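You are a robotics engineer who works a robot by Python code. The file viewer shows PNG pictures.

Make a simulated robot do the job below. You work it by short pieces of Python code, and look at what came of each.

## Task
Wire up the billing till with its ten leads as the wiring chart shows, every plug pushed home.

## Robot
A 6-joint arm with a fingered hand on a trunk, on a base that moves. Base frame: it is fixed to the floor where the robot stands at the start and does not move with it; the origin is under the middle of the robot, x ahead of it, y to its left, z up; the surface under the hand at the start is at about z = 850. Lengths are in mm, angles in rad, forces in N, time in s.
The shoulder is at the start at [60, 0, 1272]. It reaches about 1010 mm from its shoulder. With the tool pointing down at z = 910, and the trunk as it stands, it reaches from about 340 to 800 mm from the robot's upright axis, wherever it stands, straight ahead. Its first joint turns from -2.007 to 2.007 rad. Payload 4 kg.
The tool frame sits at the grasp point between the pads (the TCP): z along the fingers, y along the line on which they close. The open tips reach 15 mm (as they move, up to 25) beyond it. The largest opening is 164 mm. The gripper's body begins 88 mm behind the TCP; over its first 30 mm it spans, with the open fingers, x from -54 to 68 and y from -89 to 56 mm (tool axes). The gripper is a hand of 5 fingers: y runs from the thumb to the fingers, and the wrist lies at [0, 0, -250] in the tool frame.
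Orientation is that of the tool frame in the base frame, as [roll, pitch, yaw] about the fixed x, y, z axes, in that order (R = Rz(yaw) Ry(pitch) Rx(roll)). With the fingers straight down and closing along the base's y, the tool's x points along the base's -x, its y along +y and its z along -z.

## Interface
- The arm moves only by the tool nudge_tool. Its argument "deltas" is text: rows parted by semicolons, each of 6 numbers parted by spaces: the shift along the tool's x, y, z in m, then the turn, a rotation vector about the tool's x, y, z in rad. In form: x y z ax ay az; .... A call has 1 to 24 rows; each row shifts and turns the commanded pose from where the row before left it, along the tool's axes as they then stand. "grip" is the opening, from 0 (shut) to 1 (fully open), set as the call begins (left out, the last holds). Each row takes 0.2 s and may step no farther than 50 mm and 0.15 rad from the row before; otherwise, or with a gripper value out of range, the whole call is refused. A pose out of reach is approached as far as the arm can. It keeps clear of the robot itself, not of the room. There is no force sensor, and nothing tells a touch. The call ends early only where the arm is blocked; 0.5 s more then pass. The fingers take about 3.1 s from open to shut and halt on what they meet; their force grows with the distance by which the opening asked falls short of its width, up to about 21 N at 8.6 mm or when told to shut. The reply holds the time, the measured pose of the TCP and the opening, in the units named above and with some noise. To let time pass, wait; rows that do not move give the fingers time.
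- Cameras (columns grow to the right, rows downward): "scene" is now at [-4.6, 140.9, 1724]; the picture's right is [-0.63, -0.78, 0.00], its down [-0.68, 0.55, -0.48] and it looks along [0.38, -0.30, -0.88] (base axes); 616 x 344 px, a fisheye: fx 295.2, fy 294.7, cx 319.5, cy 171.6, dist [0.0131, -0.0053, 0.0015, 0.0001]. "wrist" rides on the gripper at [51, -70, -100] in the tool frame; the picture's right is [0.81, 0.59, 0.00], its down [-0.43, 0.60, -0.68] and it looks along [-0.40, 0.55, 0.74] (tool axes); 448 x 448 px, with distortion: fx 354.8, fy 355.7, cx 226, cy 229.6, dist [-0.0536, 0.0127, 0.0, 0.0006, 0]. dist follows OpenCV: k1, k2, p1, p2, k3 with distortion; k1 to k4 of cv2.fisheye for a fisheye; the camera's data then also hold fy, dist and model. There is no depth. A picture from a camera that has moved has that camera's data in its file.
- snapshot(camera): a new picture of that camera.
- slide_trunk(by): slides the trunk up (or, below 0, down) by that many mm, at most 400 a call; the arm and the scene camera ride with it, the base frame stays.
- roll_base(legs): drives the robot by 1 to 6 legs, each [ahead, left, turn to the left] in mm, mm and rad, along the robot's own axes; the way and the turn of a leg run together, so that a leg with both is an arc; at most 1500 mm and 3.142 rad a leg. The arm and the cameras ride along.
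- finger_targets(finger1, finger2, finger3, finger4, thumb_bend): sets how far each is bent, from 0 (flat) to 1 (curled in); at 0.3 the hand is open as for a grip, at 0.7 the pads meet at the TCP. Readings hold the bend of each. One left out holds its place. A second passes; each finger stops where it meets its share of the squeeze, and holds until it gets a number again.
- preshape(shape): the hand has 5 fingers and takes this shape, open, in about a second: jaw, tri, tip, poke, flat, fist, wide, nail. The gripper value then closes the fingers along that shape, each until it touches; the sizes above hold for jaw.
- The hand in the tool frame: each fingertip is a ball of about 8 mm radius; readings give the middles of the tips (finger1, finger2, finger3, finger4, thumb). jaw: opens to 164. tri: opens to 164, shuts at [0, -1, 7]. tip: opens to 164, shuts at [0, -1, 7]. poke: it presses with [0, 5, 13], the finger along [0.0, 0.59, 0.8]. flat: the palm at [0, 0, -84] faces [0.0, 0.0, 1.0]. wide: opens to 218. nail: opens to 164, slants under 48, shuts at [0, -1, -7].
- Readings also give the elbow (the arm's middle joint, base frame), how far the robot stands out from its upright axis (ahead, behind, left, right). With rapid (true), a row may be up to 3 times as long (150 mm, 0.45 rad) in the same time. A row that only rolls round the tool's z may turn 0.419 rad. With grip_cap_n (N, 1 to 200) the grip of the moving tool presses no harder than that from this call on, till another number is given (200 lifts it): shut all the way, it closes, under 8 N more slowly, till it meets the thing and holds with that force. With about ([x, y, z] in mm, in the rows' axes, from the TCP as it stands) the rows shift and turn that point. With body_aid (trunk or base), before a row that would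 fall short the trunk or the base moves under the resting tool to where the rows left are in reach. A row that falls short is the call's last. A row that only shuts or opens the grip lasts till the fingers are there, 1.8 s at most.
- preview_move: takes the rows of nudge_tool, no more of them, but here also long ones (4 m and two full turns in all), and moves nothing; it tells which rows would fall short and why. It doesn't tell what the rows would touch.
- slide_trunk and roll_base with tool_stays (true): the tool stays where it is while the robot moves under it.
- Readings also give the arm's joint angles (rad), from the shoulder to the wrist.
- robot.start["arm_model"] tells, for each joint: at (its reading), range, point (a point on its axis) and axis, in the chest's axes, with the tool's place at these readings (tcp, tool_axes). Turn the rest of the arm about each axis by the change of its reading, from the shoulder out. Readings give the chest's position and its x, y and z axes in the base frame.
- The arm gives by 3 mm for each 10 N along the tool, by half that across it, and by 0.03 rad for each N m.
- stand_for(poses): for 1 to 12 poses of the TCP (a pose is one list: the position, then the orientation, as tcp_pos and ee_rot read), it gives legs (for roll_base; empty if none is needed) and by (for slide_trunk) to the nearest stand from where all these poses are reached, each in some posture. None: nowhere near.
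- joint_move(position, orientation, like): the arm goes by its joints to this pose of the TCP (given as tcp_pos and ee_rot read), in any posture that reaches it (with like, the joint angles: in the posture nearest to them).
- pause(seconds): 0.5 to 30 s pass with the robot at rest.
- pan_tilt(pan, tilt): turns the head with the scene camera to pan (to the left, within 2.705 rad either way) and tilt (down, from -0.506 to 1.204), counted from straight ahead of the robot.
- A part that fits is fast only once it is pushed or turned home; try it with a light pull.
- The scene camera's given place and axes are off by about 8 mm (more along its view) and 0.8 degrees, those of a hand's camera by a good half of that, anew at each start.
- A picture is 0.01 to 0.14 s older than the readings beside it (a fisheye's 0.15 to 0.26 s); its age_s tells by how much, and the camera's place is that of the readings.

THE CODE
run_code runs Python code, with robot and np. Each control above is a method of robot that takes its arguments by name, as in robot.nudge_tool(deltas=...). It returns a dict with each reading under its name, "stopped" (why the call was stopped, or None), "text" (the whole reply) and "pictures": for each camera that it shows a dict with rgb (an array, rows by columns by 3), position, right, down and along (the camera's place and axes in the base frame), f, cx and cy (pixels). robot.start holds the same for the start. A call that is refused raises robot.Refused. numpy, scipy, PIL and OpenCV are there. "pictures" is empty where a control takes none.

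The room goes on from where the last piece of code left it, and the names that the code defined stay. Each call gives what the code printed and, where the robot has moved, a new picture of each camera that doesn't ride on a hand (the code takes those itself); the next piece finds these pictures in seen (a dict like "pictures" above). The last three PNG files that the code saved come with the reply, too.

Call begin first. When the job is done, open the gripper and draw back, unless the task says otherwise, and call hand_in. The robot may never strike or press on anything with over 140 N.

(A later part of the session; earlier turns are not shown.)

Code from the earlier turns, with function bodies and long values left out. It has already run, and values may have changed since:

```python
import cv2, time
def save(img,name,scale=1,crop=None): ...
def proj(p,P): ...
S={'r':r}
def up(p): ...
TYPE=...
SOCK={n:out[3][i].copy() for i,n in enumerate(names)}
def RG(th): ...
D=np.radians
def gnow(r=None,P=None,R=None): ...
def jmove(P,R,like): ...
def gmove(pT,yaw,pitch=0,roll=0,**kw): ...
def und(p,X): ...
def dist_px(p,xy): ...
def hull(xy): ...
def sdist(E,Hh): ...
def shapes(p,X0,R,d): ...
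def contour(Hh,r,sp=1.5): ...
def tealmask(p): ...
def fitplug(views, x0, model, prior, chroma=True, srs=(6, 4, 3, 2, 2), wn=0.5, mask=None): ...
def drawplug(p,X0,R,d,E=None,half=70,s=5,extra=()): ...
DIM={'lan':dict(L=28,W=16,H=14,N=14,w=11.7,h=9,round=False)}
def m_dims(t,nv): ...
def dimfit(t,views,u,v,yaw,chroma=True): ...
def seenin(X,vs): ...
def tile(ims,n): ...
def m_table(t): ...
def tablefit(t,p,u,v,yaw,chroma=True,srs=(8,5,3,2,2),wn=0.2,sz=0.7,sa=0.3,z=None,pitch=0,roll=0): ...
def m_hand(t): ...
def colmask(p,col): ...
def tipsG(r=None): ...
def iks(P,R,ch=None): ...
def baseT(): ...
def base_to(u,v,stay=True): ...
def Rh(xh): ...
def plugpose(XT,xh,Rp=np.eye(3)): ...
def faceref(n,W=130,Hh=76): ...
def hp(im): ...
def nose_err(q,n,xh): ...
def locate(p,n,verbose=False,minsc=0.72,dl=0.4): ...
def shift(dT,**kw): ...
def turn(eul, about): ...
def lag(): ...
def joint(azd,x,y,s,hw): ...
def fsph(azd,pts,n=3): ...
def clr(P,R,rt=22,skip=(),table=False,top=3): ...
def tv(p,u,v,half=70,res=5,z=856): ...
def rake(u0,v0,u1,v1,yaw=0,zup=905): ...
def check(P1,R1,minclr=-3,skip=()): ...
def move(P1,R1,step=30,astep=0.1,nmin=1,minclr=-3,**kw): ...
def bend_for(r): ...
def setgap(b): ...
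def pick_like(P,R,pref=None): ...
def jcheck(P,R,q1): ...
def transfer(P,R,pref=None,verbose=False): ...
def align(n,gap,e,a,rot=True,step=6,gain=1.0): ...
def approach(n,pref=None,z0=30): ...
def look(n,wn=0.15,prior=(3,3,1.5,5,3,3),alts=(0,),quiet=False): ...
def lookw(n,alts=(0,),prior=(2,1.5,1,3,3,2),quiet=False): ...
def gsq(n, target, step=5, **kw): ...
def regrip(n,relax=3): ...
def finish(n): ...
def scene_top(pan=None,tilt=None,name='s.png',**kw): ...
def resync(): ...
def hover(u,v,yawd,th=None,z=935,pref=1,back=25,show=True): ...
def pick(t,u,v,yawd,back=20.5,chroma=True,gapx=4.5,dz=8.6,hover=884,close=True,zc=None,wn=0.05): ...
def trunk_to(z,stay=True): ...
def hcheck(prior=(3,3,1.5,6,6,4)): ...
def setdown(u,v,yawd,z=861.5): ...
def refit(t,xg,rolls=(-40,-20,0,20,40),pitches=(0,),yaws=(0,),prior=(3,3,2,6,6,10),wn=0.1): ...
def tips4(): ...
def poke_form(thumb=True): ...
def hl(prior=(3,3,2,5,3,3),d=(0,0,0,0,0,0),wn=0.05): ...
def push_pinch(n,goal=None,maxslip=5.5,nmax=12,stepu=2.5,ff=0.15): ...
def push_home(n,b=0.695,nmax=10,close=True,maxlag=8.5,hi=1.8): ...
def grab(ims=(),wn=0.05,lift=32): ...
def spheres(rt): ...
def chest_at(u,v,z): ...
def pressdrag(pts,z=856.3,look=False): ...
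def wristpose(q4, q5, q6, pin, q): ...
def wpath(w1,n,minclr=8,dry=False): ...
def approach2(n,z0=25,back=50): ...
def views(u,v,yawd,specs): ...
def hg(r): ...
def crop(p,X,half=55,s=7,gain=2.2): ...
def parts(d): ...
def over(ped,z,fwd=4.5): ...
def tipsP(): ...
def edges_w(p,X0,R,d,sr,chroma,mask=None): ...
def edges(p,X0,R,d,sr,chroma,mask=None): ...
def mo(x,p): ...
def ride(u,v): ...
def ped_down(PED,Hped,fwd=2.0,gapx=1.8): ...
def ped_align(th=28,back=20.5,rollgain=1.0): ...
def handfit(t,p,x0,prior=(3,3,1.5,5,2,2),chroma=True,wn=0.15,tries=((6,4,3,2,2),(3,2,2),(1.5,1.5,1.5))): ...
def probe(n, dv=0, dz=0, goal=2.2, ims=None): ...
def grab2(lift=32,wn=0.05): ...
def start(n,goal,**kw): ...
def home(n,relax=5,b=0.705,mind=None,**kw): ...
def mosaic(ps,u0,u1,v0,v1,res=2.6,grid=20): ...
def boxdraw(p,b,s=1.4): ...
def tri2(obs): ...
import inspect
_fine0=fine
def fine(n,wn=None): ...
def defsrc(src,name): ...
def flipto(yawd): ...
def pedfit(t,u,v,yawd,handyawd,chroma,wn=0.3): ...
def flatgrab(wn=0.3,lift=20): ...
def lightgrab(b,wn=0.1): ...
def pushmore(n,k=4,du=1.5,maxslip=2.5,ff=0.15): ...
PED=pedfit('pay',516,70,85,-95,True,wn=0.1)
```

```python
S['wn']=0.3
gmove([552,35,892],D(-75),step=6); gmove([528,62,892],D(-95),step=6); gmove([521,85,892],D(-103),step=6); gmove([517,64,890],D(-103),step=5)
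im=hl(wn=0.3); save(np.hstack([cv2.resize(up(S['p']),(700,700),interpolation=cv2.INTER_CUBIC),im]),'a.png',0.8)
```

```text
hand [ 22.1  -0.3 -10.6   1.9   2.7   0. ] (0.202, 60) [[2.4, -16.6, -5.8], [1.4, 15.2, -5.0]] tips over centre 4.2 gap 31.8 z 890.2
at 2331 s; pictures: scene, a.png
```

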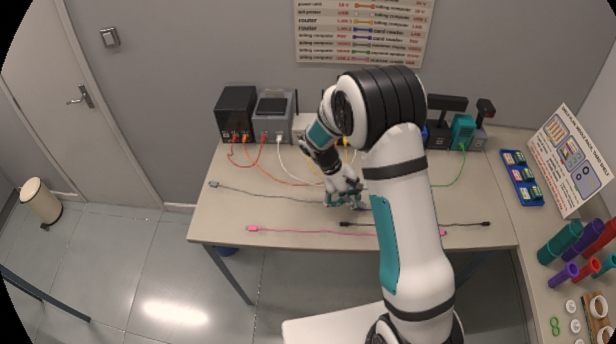

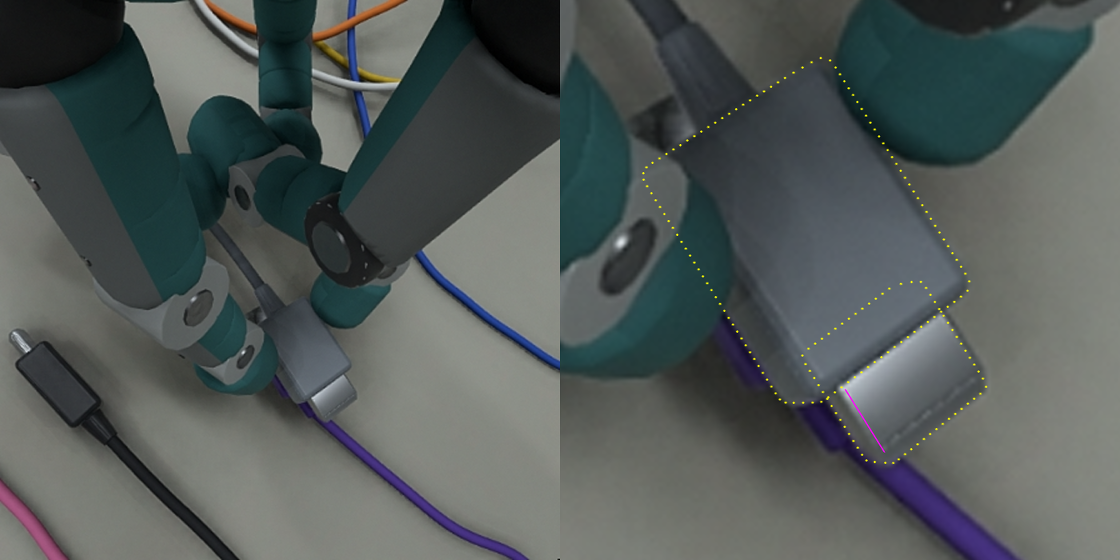

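```python
ped_down(PED,9.2,fwd=1.0,press=2.0,gapx=1.5)
```

```text
hand [ 22.2  -0.3 -10.3   1.8   0.    0. ] (0.2, 64) [[2.4, -16.6, -5.8], [1.4, 15.2, -5.0]] tips over centre 4.9 gap 31.8 z 887.4
err [0.1 0.7 0.2]
refit [22.   0.2 -7.9  3.6  2.7  0. ] (159, 0.212, 82) [[1.3, -21.4, 0.4], [1.3, 20.4, 1.4]]
[[-22.5, -20.2, 7.2], [-19.9, 21.5, 8.3]]
on [ 513.9   41.4  865.6 -100.3    2.5   -0.2] expected z 864.7
at 2337 s; pictures: scene, b.png
```

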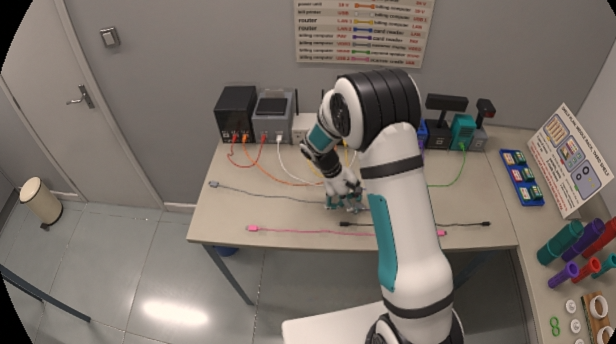

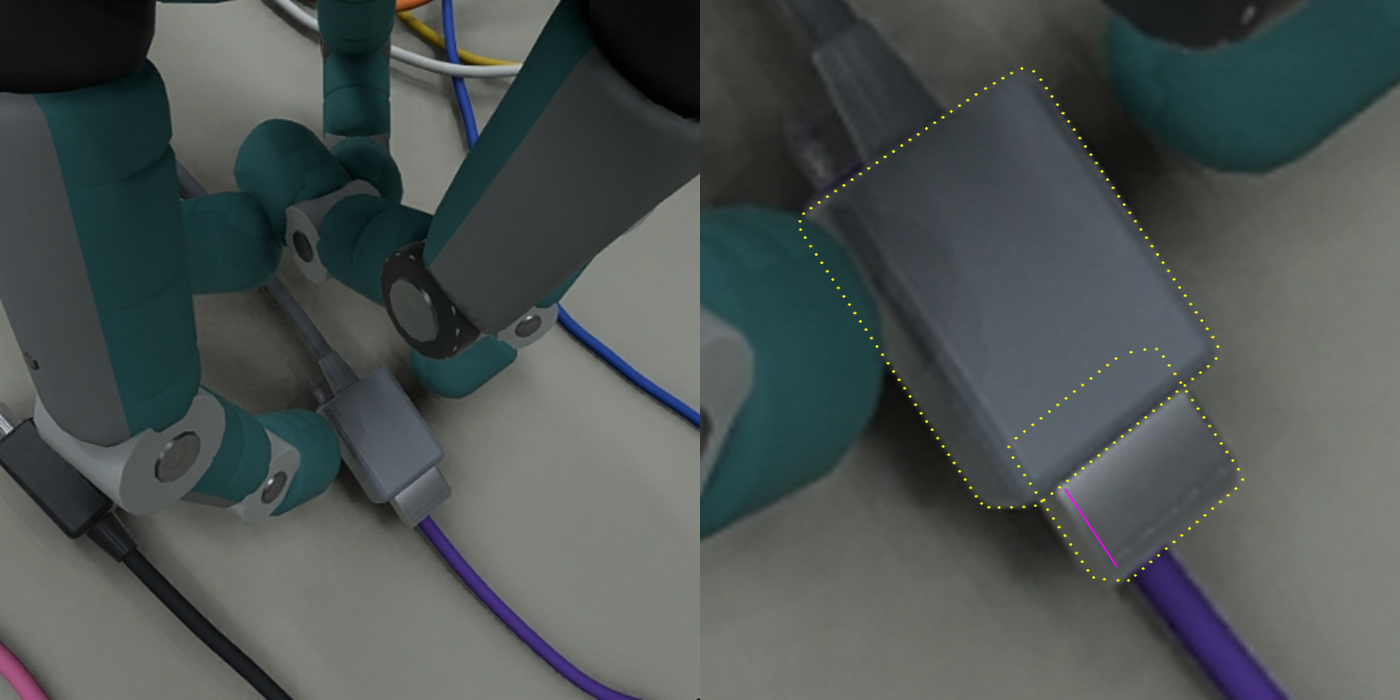

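```python
S['on'][4:]=0; ped_align(29,20.5,0); S['xh'][5]=0; im=hl(wn=.3); print(tipsP())
```

```text
refit [20.8  0.2  0.6 -0.6  0.9  0. ] (189, 0.236, 94) [[1.3, -21.4, 0.4], [1.3, 20.4, 1.4]]
[[-19.3, -21.8, -0.5], [-19.7, 20.0, 0.5]]
on [ 512.5   40.6  865.5 -101.     1.    -0.4]
hand [20.8  0.2  0.6 -0.6  1.1  0. ] (0.226, 96) [[1.3, -21.4, 0.4], [1.3, 20.4, 1.4]] tips over centre -0.1 gap 41.8 z 864.9
[[-19.3, -21.8, -0.6], [-19.7, 20.0, 0.4]]
at 2339 s; pictures: scene, b.png
```

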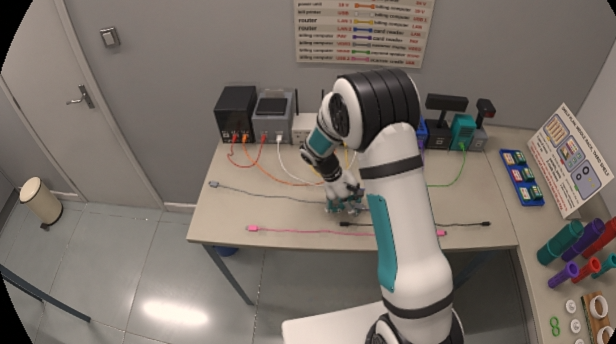

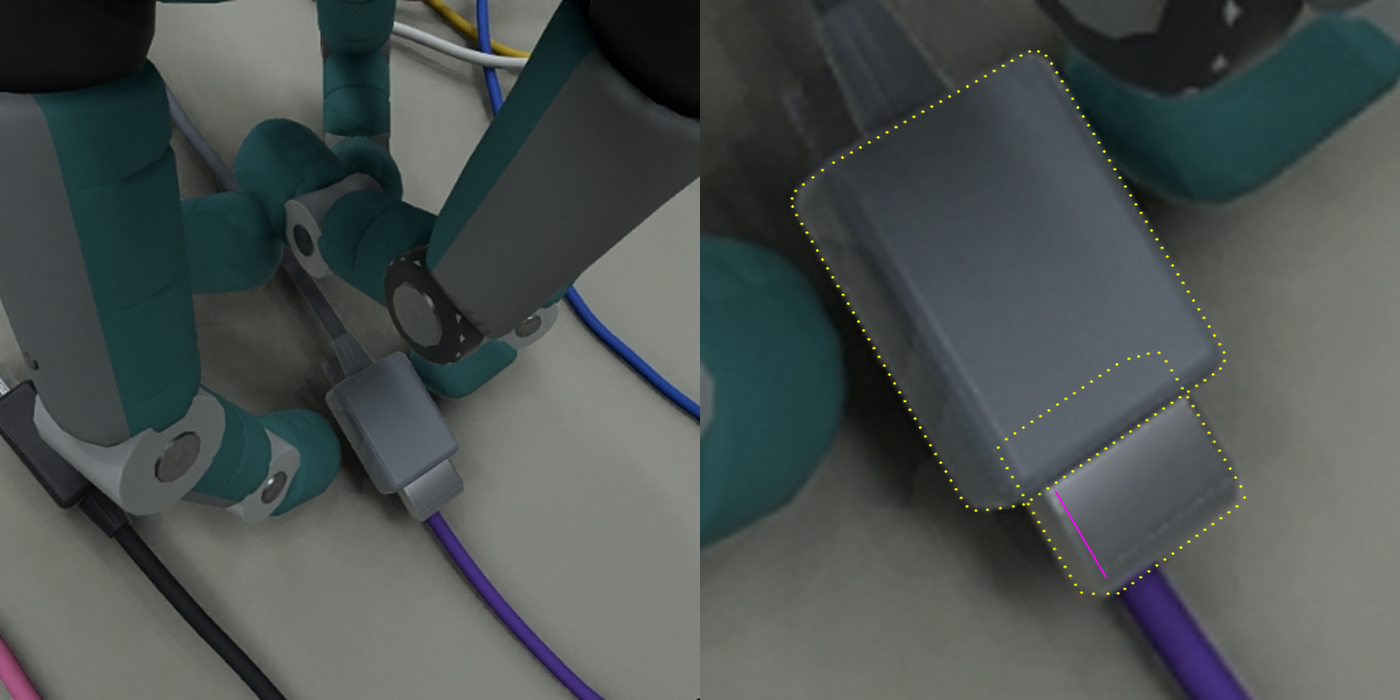

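```python
shift([1.0,1.2,0],step=2); S['xh'][0]+=1.2; S['xh'][1]-=1
grab(wn=.3,lift=16); print(tipsP())
```

```text
hand [18.7 -1.   1.9  0.4  3.5  0. ] (0.237, 58) [[-3.0, -15.8, 1.9], [-3.5, 15.8, 2.4]] tips over centre -1.1 gap 31.6 z 865.0
hand [19.3 -0.3 -0.4  1.4  4.5  0. ] (0.202, 70) [[-3.3, -15.9, 0.4], [-2.4, 16.7, 0.8]] tips over centre -0.7 gap 32.6 z 887.2
[[-23.0, -15.0, -1.1], [-21.4, 17.5, -0.4]]
at 2345 s; pictures: scene, b.png
```

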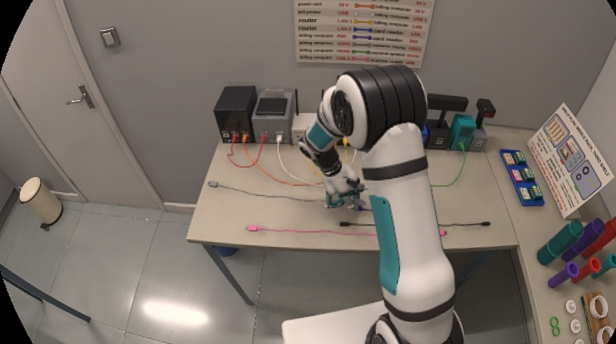

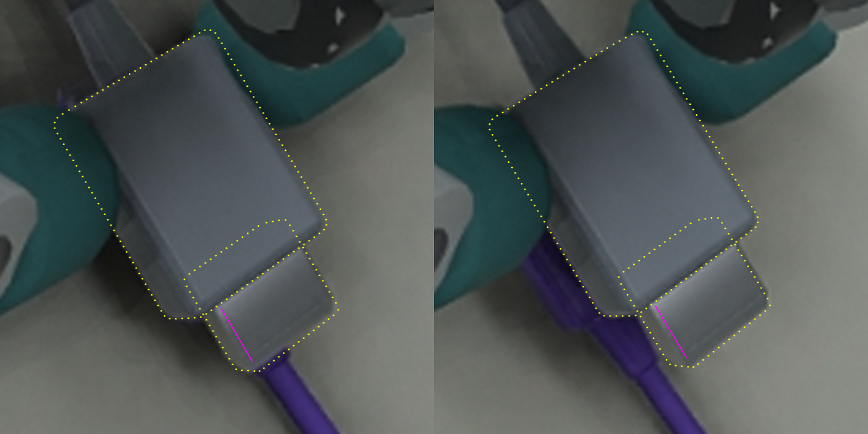

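```python
gmove([545,55,908],D(-95),step=10); gmove([572,0,908],D(-85),step=12); gmove([572,-200,908],D(-90),step=18); gmove([565,-395,905],D(-90),step=18)
im=hl(wn=0.3); print(tipsP())
scene_top(u0=340,u1=830,v0=-460,v1=400,res=1.7)
```

```text
hand [19.3  0.2 -1.2  1.8  5.1  0. ] (0.212, 69) [[-3.3, -15.9, 0.4], [-2.4, 16.7, 0.8]] tips over centre -0.2 gap 32.6 z 905.9
[[-23.2, -15.3, -0.5], [-21.3, 17.2, 0.1]]
at 2356 s; pictures: scene, s.png
```

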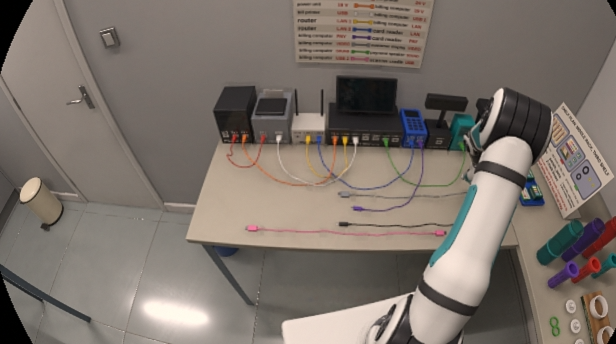

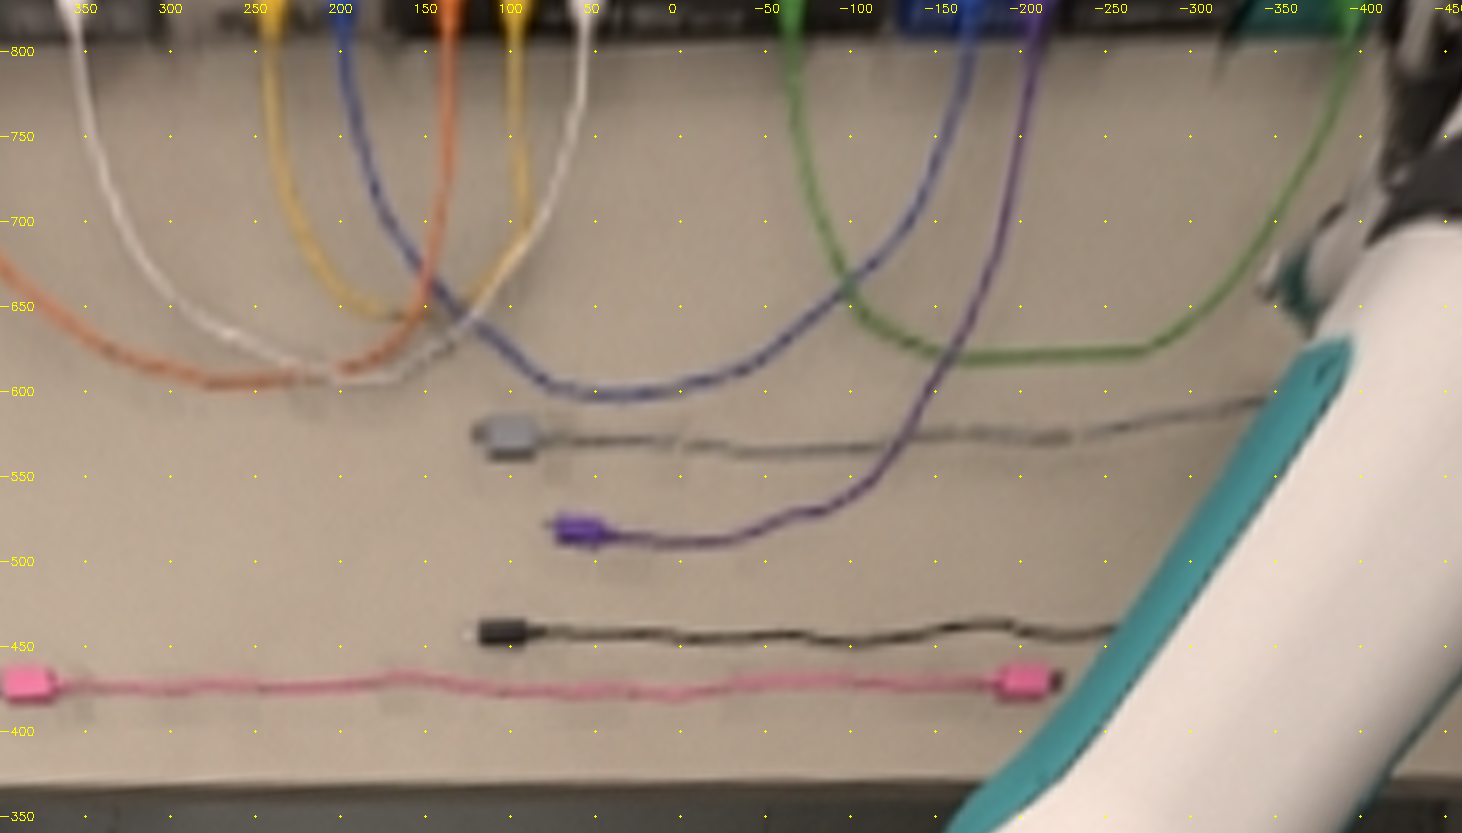

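```python
gmove([630,-375,925],D(-65),step=15); gmove([690,-320,922],D(-38),step=15)
print(S['r']['joint angles'])
flipto(-3)
gmove([715,-280,920],D(0),step=12)
im=hl(wn=0.3); print(tipsP())
trunk_to(1080); resync(); print(S['r']['joint angles'])
xh=S['xh']; print(clr(*plugpose(SOCK['DVID']+[-4,0,0],xh),18,top=4))
def fine(n,wn=None):
    return _fine0(n,wn or (0.3 if TYPE[n] in('snd','vid') else None))
approach2('DVID'); save(np.hstack([cv2.resize(up(S['p']),(700,700),interpolation=cv2.INTER_CUBIC),S['im']]),'a.png',0.8)
```

```text
[0.674, 0.733, 0.0, 1.614, -0.379, 0.314, -2.573]
from [-0.379  0.314 -2.573] target [ 0.81  0.76  0.    1.57 -2.54 -0.43 -1.02]
end [ 0.73  0.7   0.    1.78 -0.55 -0.06 -2.4 ] [-36. -11.   9.] (56.8, 'c2', 'table') 5
[0.726, 0.702, 0.0, 1.778, -0.565, -0.054, -2.386] None
end [ 0.76  0.71  0.    1.74 -2.   -0.12 -1.19] [-24.  -8.   3.] (57.3, 'c2', 'table') 12
[0.757, 0.705, 0.0, 1.735, -2.039, -0.12, -1.157] None
end [ 0.81  0.76  0.    1.57 -2.54 -0.43 -1.02] [-3. -0.  0.] (63.6, 'c2', 'table') 8
[0.806, 0.757, 0.0, 1.567, -2.541, -0.435, -1.009] None
(array([ 691.468, -320.81 ,  921.774]), array([-3.105,  0.204,  0.229]))
hand [19.4 -0.  -0.6  1.7  5.   0. ] (0.198, 67) [[-3.3, -15.9, 0.4], [-2.4, 16.7, 0.8]] tips over centre -0.8 gap 32.6 z 920.2
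[[-23.1, -15.2, -1.1], [-21.3, 17.3, -0.4]]
[0.737, 0.641, 0.0, 1.534, -2.698, -0.56, -0.813]
[(13.0, 'f4', 'D'), (14.0, 'f1', 'D'), (25.4, 'th', 'D'), (27.2, 'f4', 'K')]
hand [19.4 -0.  -0.5  1.6  5.2  0. ] (143, 0.183, 68)
hand [19.4 -0.  -0.9  1.5  5.8  0. ] (0.203, 59) loc ([-0.2, 1.5, -0.5], 9, 0.19) NOSE [-19.3   1.1  -1.8] [-0.1  0.9 -0.1] lag [-0.6 -1.2  1.2] tips [-2.8  0.4  0.6]
hand [19.3 -0.3 -0.2  1.1  5.1  0. ] (0.208, 61) loc ([-0.1, 1.1, -0.1], 9, 0.18) NOSE [-11.3  -0.4   1.2] [-0.5 -0.7  0.1] lag [ 0.5 -1.1  0.8] tips [-2.8  0.4  0.6]
hand [19.3 -0.1 -0.7  1.2  5.8  0. ] (0.198, 62) loc ([-0.3, 1.4, 0.6], 4, 0.16) NOSE [-2.2  0.8 -0.1] [-0.4  0.   0. ] lag [ 0.3 -1.8  0.3] tips [-2.8  0.4  0.6]
hand [19.3 -0.  -1.   1.3  6.2  0. ] (0.22, 59) loc ([-0.7, 1.9, 0.3], 4, 0.16) NOSE [-2.1 -0.6  0.3] [-0.4  0.4  0.1] lag [ 0.4 -1.1 -0.3] tips [-2.8  0.4  0.6]
hand [19.3 -0.  -0.9  1.3  6.2  0. ] (0.201, 62) loc ([-0.7, 1.9, 0.3], 4, 0.16) NOSE [-2.1 -0.  -0. ] [-0.3  0.4  0.1] lag [ 0.5 -1.1 -0.2] tips [-2.8  0.4  0.6]
[0.698, 0.761, 0.0, 1.438, -2.552, -0.442, -0.897]
at 2378 s; pictures: scene, b.png, a.png
```

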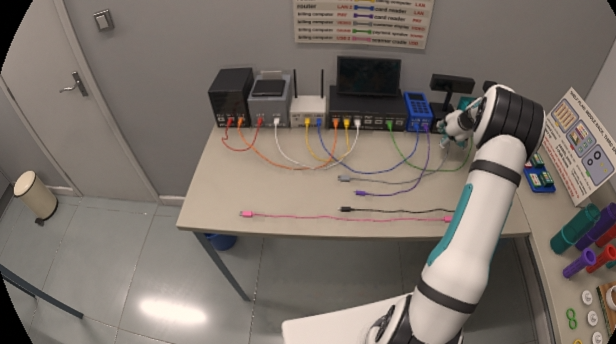

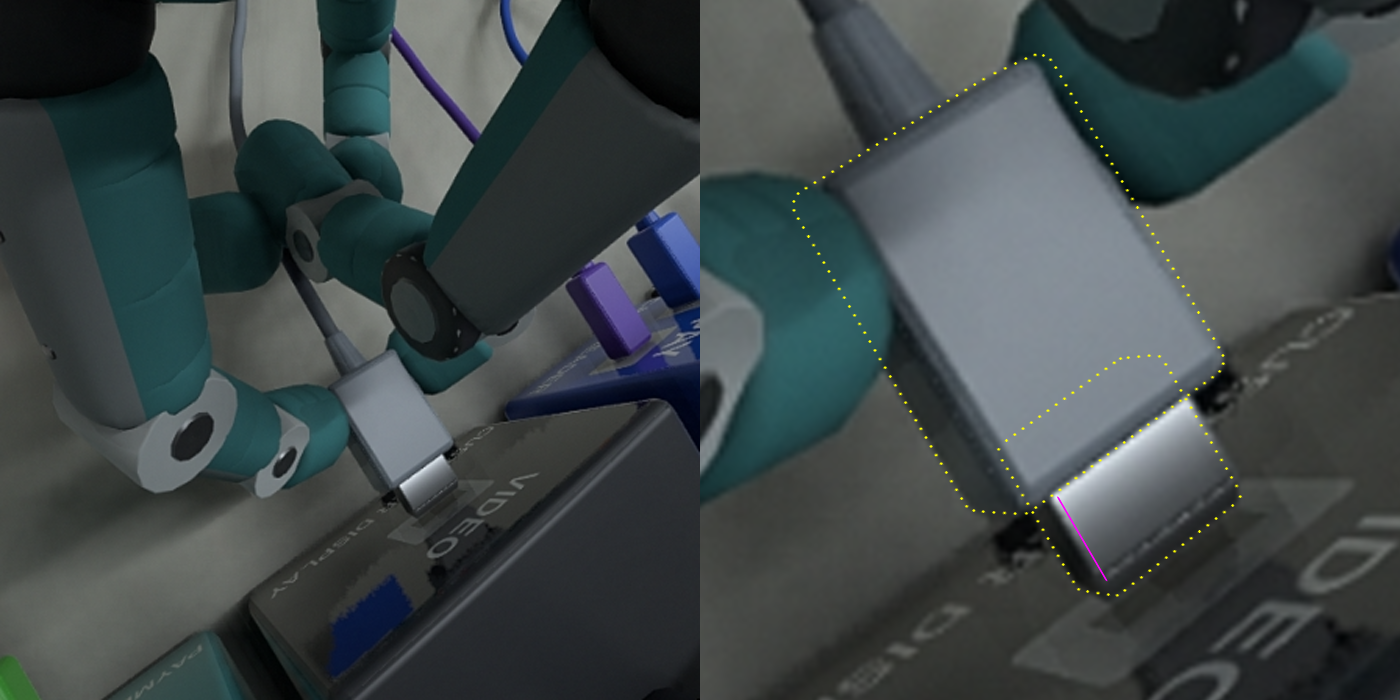

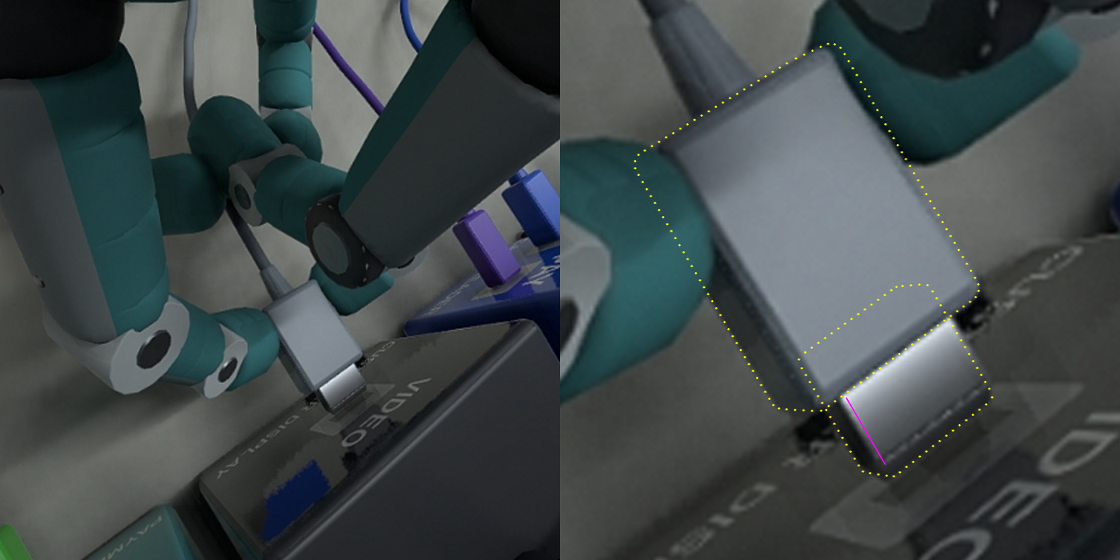

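```python
XH0=S['xh'].copy()
push_pinch('DVID',goal=4.5,maxslip=2.0,nmax=7,stepu=2.2)
```

```text
hand [19.3 -0.2 -0.8  1.2  6.1  0. ] (0.193, 63) loc ([-0.4, 1.3, 0.4], 5, 0.2) NOSE [ 0.4 -0.5  0.1] [-0.5  0.3  0.1] lag [ 0.2 -0.7 -0.2] tips [-2.8  0.4  0.6]
hand [18.  -0.2 -2.1  0.5  6.8  0. ] (0.204, 61) loc ([0.6, 1.6, 0.6], 4, 0.16) NOSE [ 1.3 -0.3 -1. ] [-1.2  1.   0.2] lag [ 0.3 -0.8 -0.6] tips [-3.2 -0.1  0.6]
hand [17.2 -0.1 -2.4  0.8  7.3  0. ] (0.209, 63) loc ([-0.3, 2.0, 1.0], 4, 0.16) NOSE [ 1.9 -0.  -1.6] [-0.8  1.6  0.1] lag [ 1.2 -1.2 -0.6] tips [-3.9  0.4  0.1]
hand [15.6  1.9 -6.   1.1  3.6  0. ] (0.164, 58) loc ([-0.3, 2.1, 0.8], 4, 0.16) NOSE [ 2.2  1.5 -6. ] [-0.6 -2.1  0.2] lag [ 1.9 -0.9  0.3] tips [-4.4  0.5  0.1]
slip 2.1
at 2383 s; pictures: scene, b.png
```

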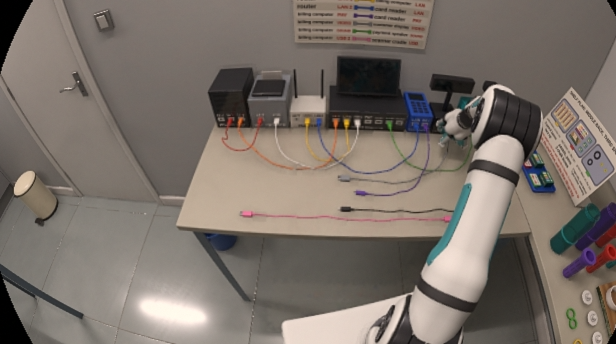

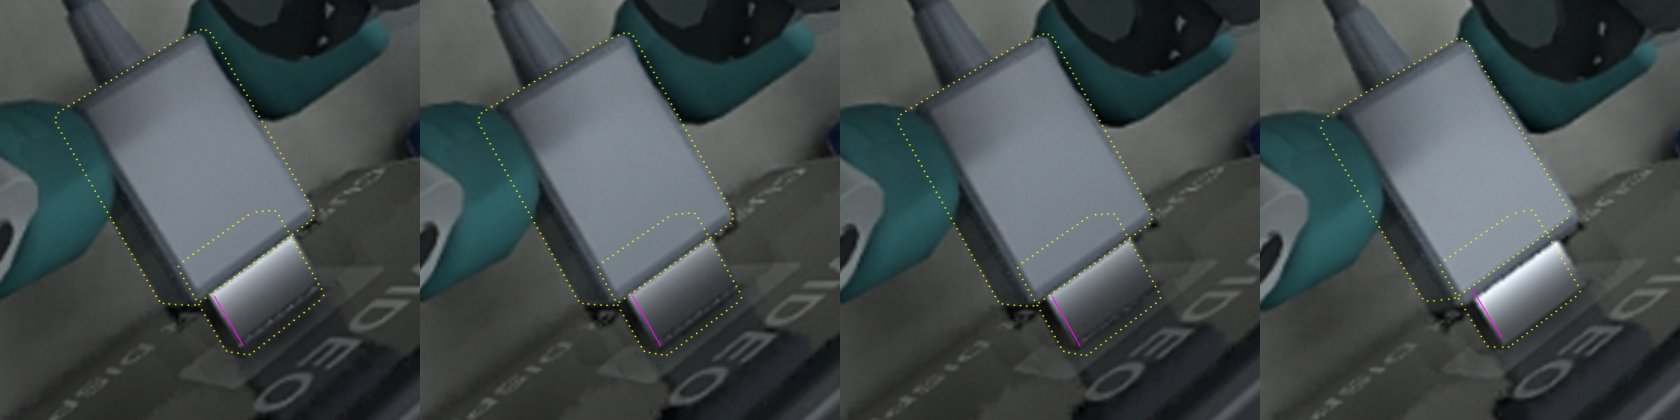

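```python
def zoomnose(g=0.6):
    p=S['p']; X0,Rp,d=m_hand(S['t'])(S['xh'],p); c=447.5-proj(p,X0); x,y=int(c[0]),int(c[1])
    z=cv2.resize(up(p)[y-60:y+60,x-60:x+60],(800,800),interpolation=cv2.INTER_CUBIC); return np.clip((z/255.)**g*255,0,255).astype(np.uint8)
S['depth']=3; S['sroll']=0
e,a=lookw('DVID',alts=(0,-1,1),prior=(2,0.5,0.3,3,3,2))
save(np.hstack([zoomnose(),cv2.resize(S['im'],(800,800))]),'a.png')
```

```text
hand [16.3 -0.2  0.4  1.   3.6 -0.1] (0.199, 58) loc ([-0.3, 2.1, 0.8], 4, 0.15) NOSE [ 2.2 -0.6  0.4] [-0.7 -2.1  0.1] lag [ 1.9 -0.9  0.3] tips [-4.4  0.5  0.1] 31.8
at 2384 s; pictures: scene, a.png
```

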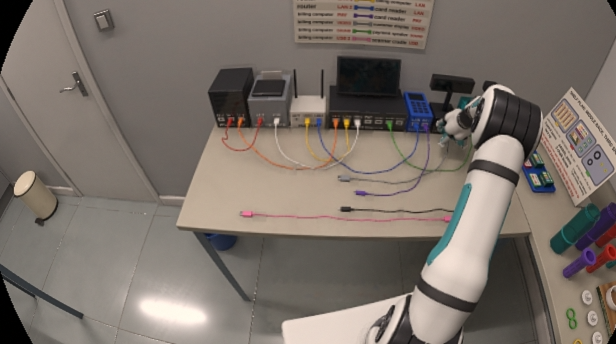

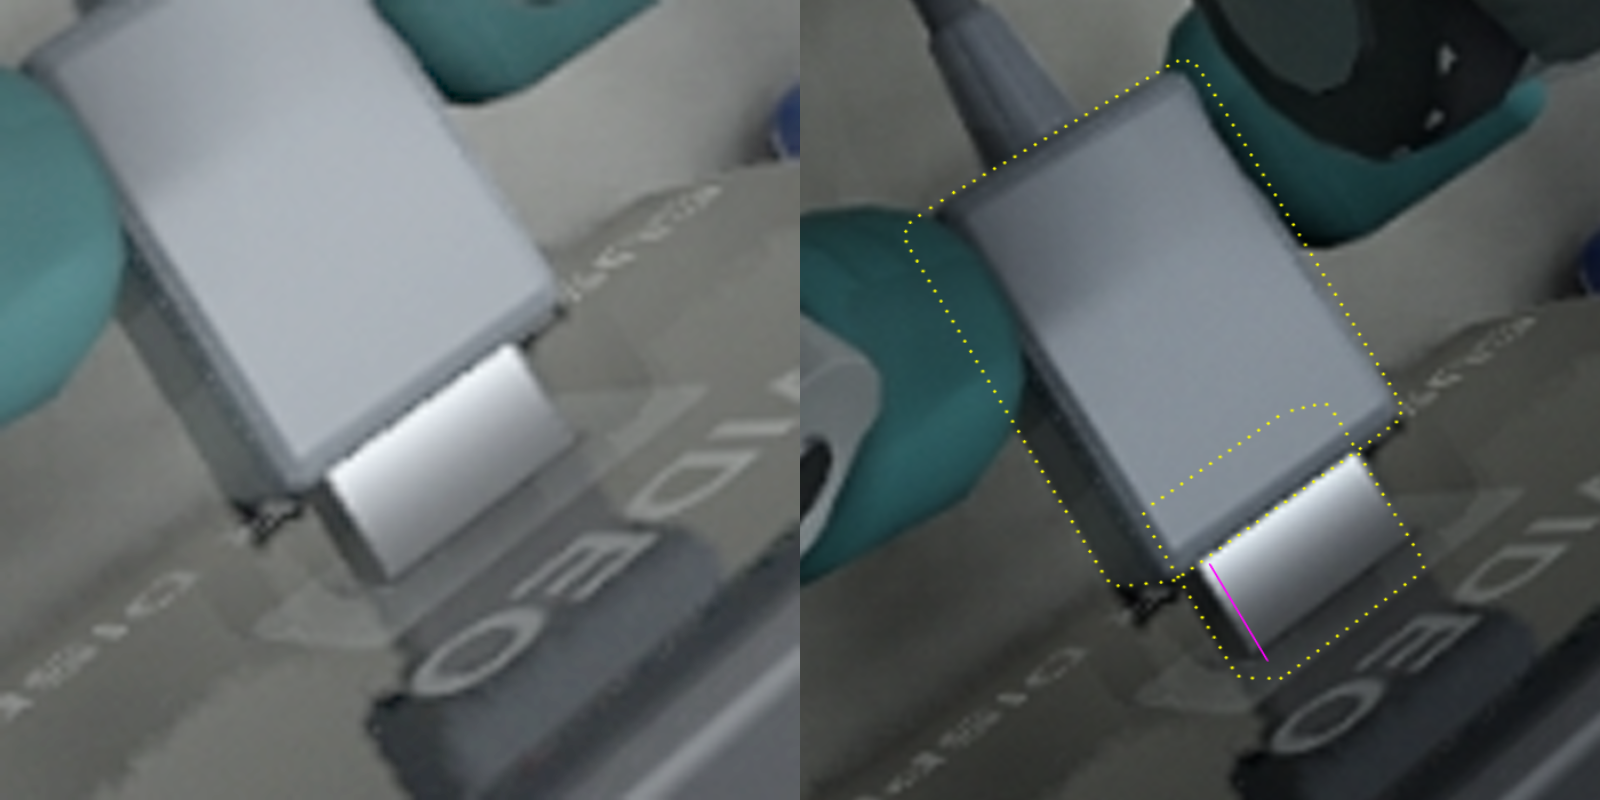

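```python
def pushw(n,goal,k=5,du=1.8,maxslip=2.5,ff=0.2):
    N=DIM[TYPE[n]]['N']; rel=lambda:S['xh'][0]-tipsG()[:,0].mean(); r0=rel(); ims=[]
    for i in range(k):
        e,a=S['e'],S['a']; lev=N-e[0]/2+rel()
        d=np.array([du,np.clip(D(a[0])*lev*0.6,-1,1),np.clip(ff-D(a[1]-0.2)*lev*0.6,-1.0,1.2)])
        shift(d,step=2,minclr=-7); e,a=lookw(n,alts=(0,1.3),prior=(2,0.5,0.3,3,3,2)); ims.append(S['im']); print('   rel %.1f'%rel(),tipsP())
        if e[0]>goal or r0-rel()>maxslip or S['st'][2]<30: break
    save(np.hstack([cv2.resize(i,(420,420),interpolation=cv2.INTER_AREA) for i in ims[-4:]]),'b.png')
pushw('DVID',4.6)
```

```text
hand [15.5  0.1  0.   1.5  3.5 -0.1] (0.207, 56) loc ([-0.3, 1.6, 1.6], 4, 0.15) NOSE [ 2.4 -0.5  0.4] [-0.1 -2.2  0. ] lag [ 2.7 -0.8  0.7] tips [-5.4  0.5 -0.1] 32.8
   rel 20.8 [[-21.4, -15.4, -2.0], [-20.2, 17.3, -0.7]]
hand [14.4  0.6 -1.6  2.6  5.8 -0. ] (0.222, 53) loc ([-0.2, 1.6, 0.5], 4, 0.17) NOSE [ 3.3 -0.1  0. ] [ 1.1  0.1 -0.1] lag [ 2.6 -0.5 -0.1] tips [-6.1 -0.1 -0.2] 32.1
   rel 20.4 [[-21.2, -15.8, -0.5], [-19.8, 16.3, -0.9]]
hand [13.5 -0.2 -1.6  1.3  6.3 -0.1] (0.21, 50) loc ([0.3, 1.3, -0.2], 4, 0.14) NOSE [ 3.9 -0.2  0. ] [-0.3  0.7  0. ] lag [ 3.  -1.1 -0.1] tips [-5.9 -0.4 -0.2] 32.5
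   rel 19.4 [[-19.5, -16.0, -0.6], [-19.3, 16.5, -0.9]]
hand [12.5 -0.1 -1.7  1.5  5.3 -0.1] (0.204, 52) loc ([0.7, 1.3, 0.8], 4, 0.13) NOSE [ 4.2 -0.1  0.3] [-0.2 -0.3  0. ] lag [ 3.5 -1.1 -0.2] tips [-6.6 -0.4  0.1] 32.5
   rel 19.1 [[-18.6, -16.0, -0.1], [-19.7, 16.6, 0.0]]
hand [ 8.3 -0.3 -0.9  0.8  5.6 -0. ] (0.223, 48) loc ([-0.1, 0.9, 0.3], 2, 0.24) NOSE [ 4.8 -0.3  0.3] [-0.7 -0.2  0.1] lag [ 0.5 -1.1  0.5] tips [-4.8  0.4  0.7] 29.8
   rel 13.2 [[-13.7, -14.0, -0.2], [-12.8, 15.8, 0.8]]
at 2390 s; pictures: scene, b.png
```

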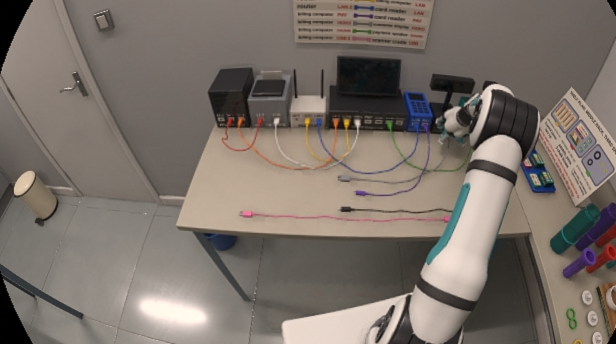

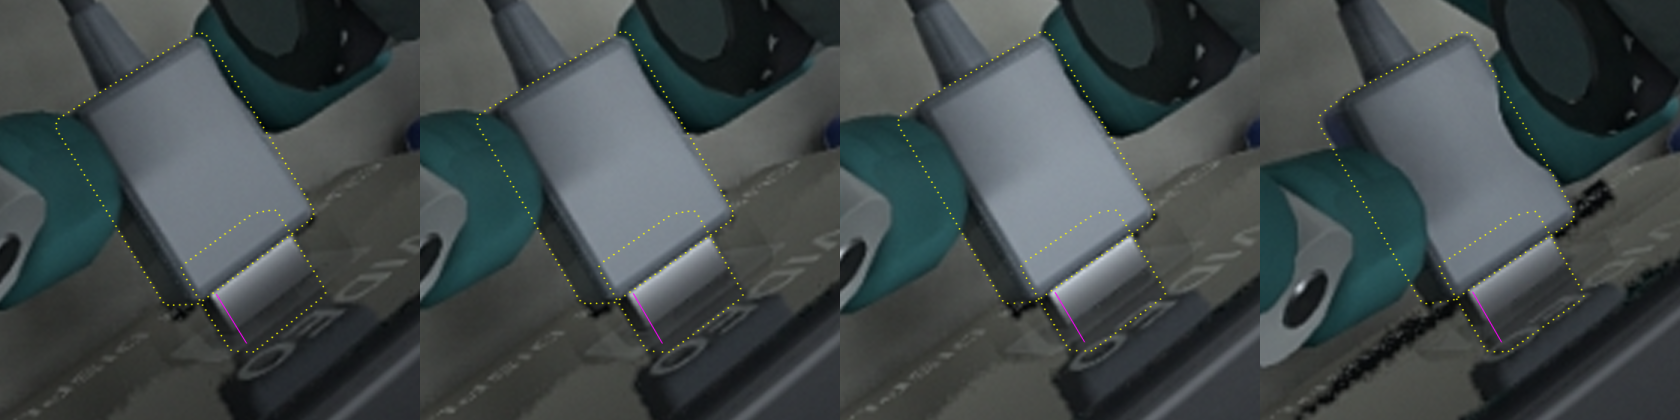

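```python
_lookw0=lookw
def lookw(n,alts=(0,),prior=None,quiet=False):
    return _lookw0(n,alts,prior or ((2,0.6,0.35,3,3,2) if TYPE[n]=='vid' else (2,1.5,1,3,3,2)),quiet)
home('DVID',relax=1,b=0.695,mind=3)
```

```text
hand [15.9  0.1 -3.7  1.3  2.2 -0.1] (0.23, 56) loc ([-0.4, 0.9, 1.2], 4, 0.13) NOSE [4.  0.1 0.7] [-0.3 -3.5  0. ] lag [ 0.1 -1.3 -1.5] tips [1.2 0.1 1.8] 42.6
hand [37.5 -0.1  0.8 -2.1 -1.5 -0.1] (0.252, 87) loc ([-0.4, 1.9, -0.2], 4, 0.15) NOSE [ 4.4 -0.2  0.4] [-2.2 -1.9  0. ] lag [-0.1 -1.8 -0.6] tips [1.2 0.1 1.8] 42.6
hand [37.2  0.3  0.2 -2.2 -1.2 -0.1] (0.242, 89) loc ([0.3, 1.6, 0.4], 4, 0.14) NOSE [ 4.4 -0.2  0.4] [-2.3 -1.6  0. ] lag [-0.1 -1.7 -0.5] tips [1.2 0.1 1.8] 42.6
hand [37.3  0.1  0.2 -0.9 -2.2 -0.1] (0.235, 90) loc ([0.3, 1.6, 0.5], 4, 0.13) NOSE [ 4.5 -0.2  0.5] [-1.1 -2.6  0. ] lag [-0.1 -1.8 -0.4] tips [-1.9 -0.2 -1.1] 19.3
hand [33.7 -0.9 -0.5  0.5 -0.6 -0. ] (0.184, 84) loc ([-0.9, 2.1, 0.3], 4, 0.12) NOSE [ 4.8 -0.   0.1] [ 0.4 -0.9 -0. ] lag [ 1.4 -2.1 -0.4] tips [-1.1 -0.2 -1.2] 20.3
hand [37.1 -0.3  0.1 -1.2  0.9 -0.1] (0.254, 77) loc ([-0.5, 1.9, -0.1], 4, 0.15) NOSE [ 8.6 -0.  -0.1] [-1.3  0.8 -0. ] lag [ 4.  -1.7  0.7] tips [-0.9  0.5  0.5] 20.9
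hand [33.6 -0.9  0.4 -0.2 -3.2 -0.1] (0.222, 81) loc ([0.2, 1.9, 0.6], 4, 0.16) NOSE [ 9.  -0.2  0.4] [-0.2 -3.3 -0. ] lag [ 2.1 -2.1  0.2] tips [-4.1  0.2 -2.1] 17.6
hand [33.2 -0.1 -0.2  2.3 -1.9 -0.2] (0.227, 79) loc ([0.1, 1.9, 0.4], 4, 0.13) NOSE [9.2 0.2 0.3] [ 2.4 -1.8  0. ] lag [ 3.5 -1.9  1.2] tips [-1.2 -2.4 -0.1] 20.1
3
at 2404 s; pictures: scene, a.png, b.png
```

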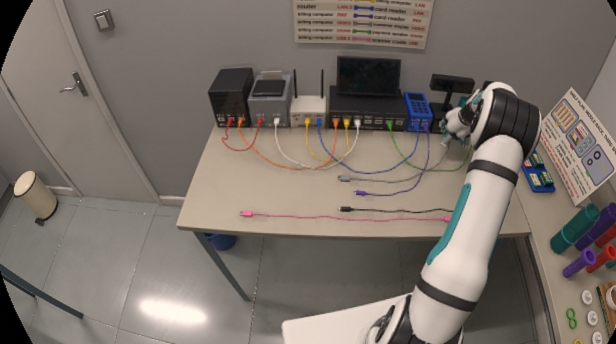

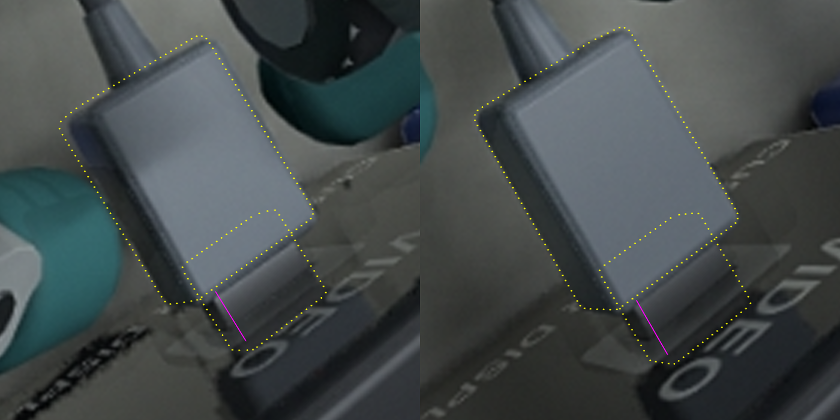

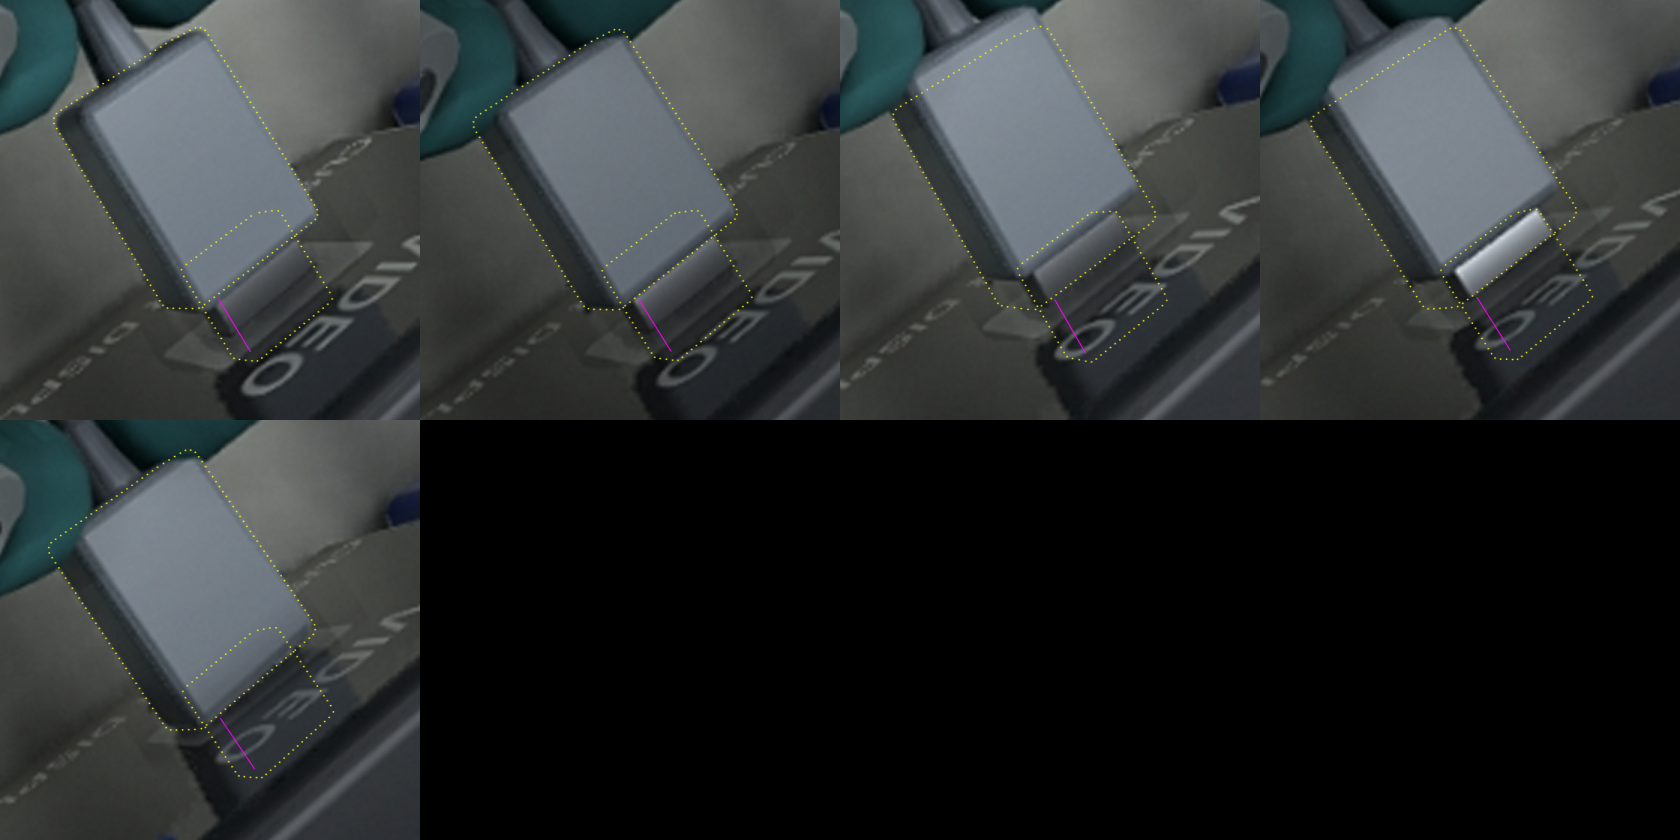

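```python
ims=[]
for d in ([1.2,0.8,1.0],[1.2,0.3,0.5]):
    shift(d,step=2,minclr=-5); e,a=lookw('DVID'); ims.append(S['im'])
    if lag()[0][0]>7: break
save(np.hstack(ims),'b.png',0.7)
finish('DVID'); save(zoomnose(),'a.png',0.8)
```

```text
hand [33.1 -0.2 -0.8  2.  -1.5 -0.3] (0.233, 74) loc ([0.1, 1.9, 0.4], 4, 0.1) NOSE [9.3 0.3 0.1] [ 1.9 -1.3  0. ] lag [ 4.5 -1.4  1.6] tips [-1.6 -1.7  0.2] 21.4
hand [32.1 -0.9 -1.1  1.4  0.8 -0.2] (0.206, 87) loc ([0.1, 1.4, 0.2], 4, 0.14) NOSE [ 9.3  0.2 -0.2] [ 1.2  1.  -0. ] lag [ 4.7 -2.   1.8] tips [-3.3 -0.6 -0.4] 20.5
hand [40.5 -0.  -8.5  0.1  2.6 -0.1] (0.19, 114) loc ([-0.5, 1.7, 0.4], 4, 0.14) NOSE [ 9.3  0.1 -0.3] [-0.   2.3 -0. ] lag [ 0.2 -1.2 -0.3] tips [ 0.7 -0.2  0.7] 34.6
FINAL depth 9.3 of 9.1
at 2411 s; pictures: scene, b.png, c.png, a.png
```

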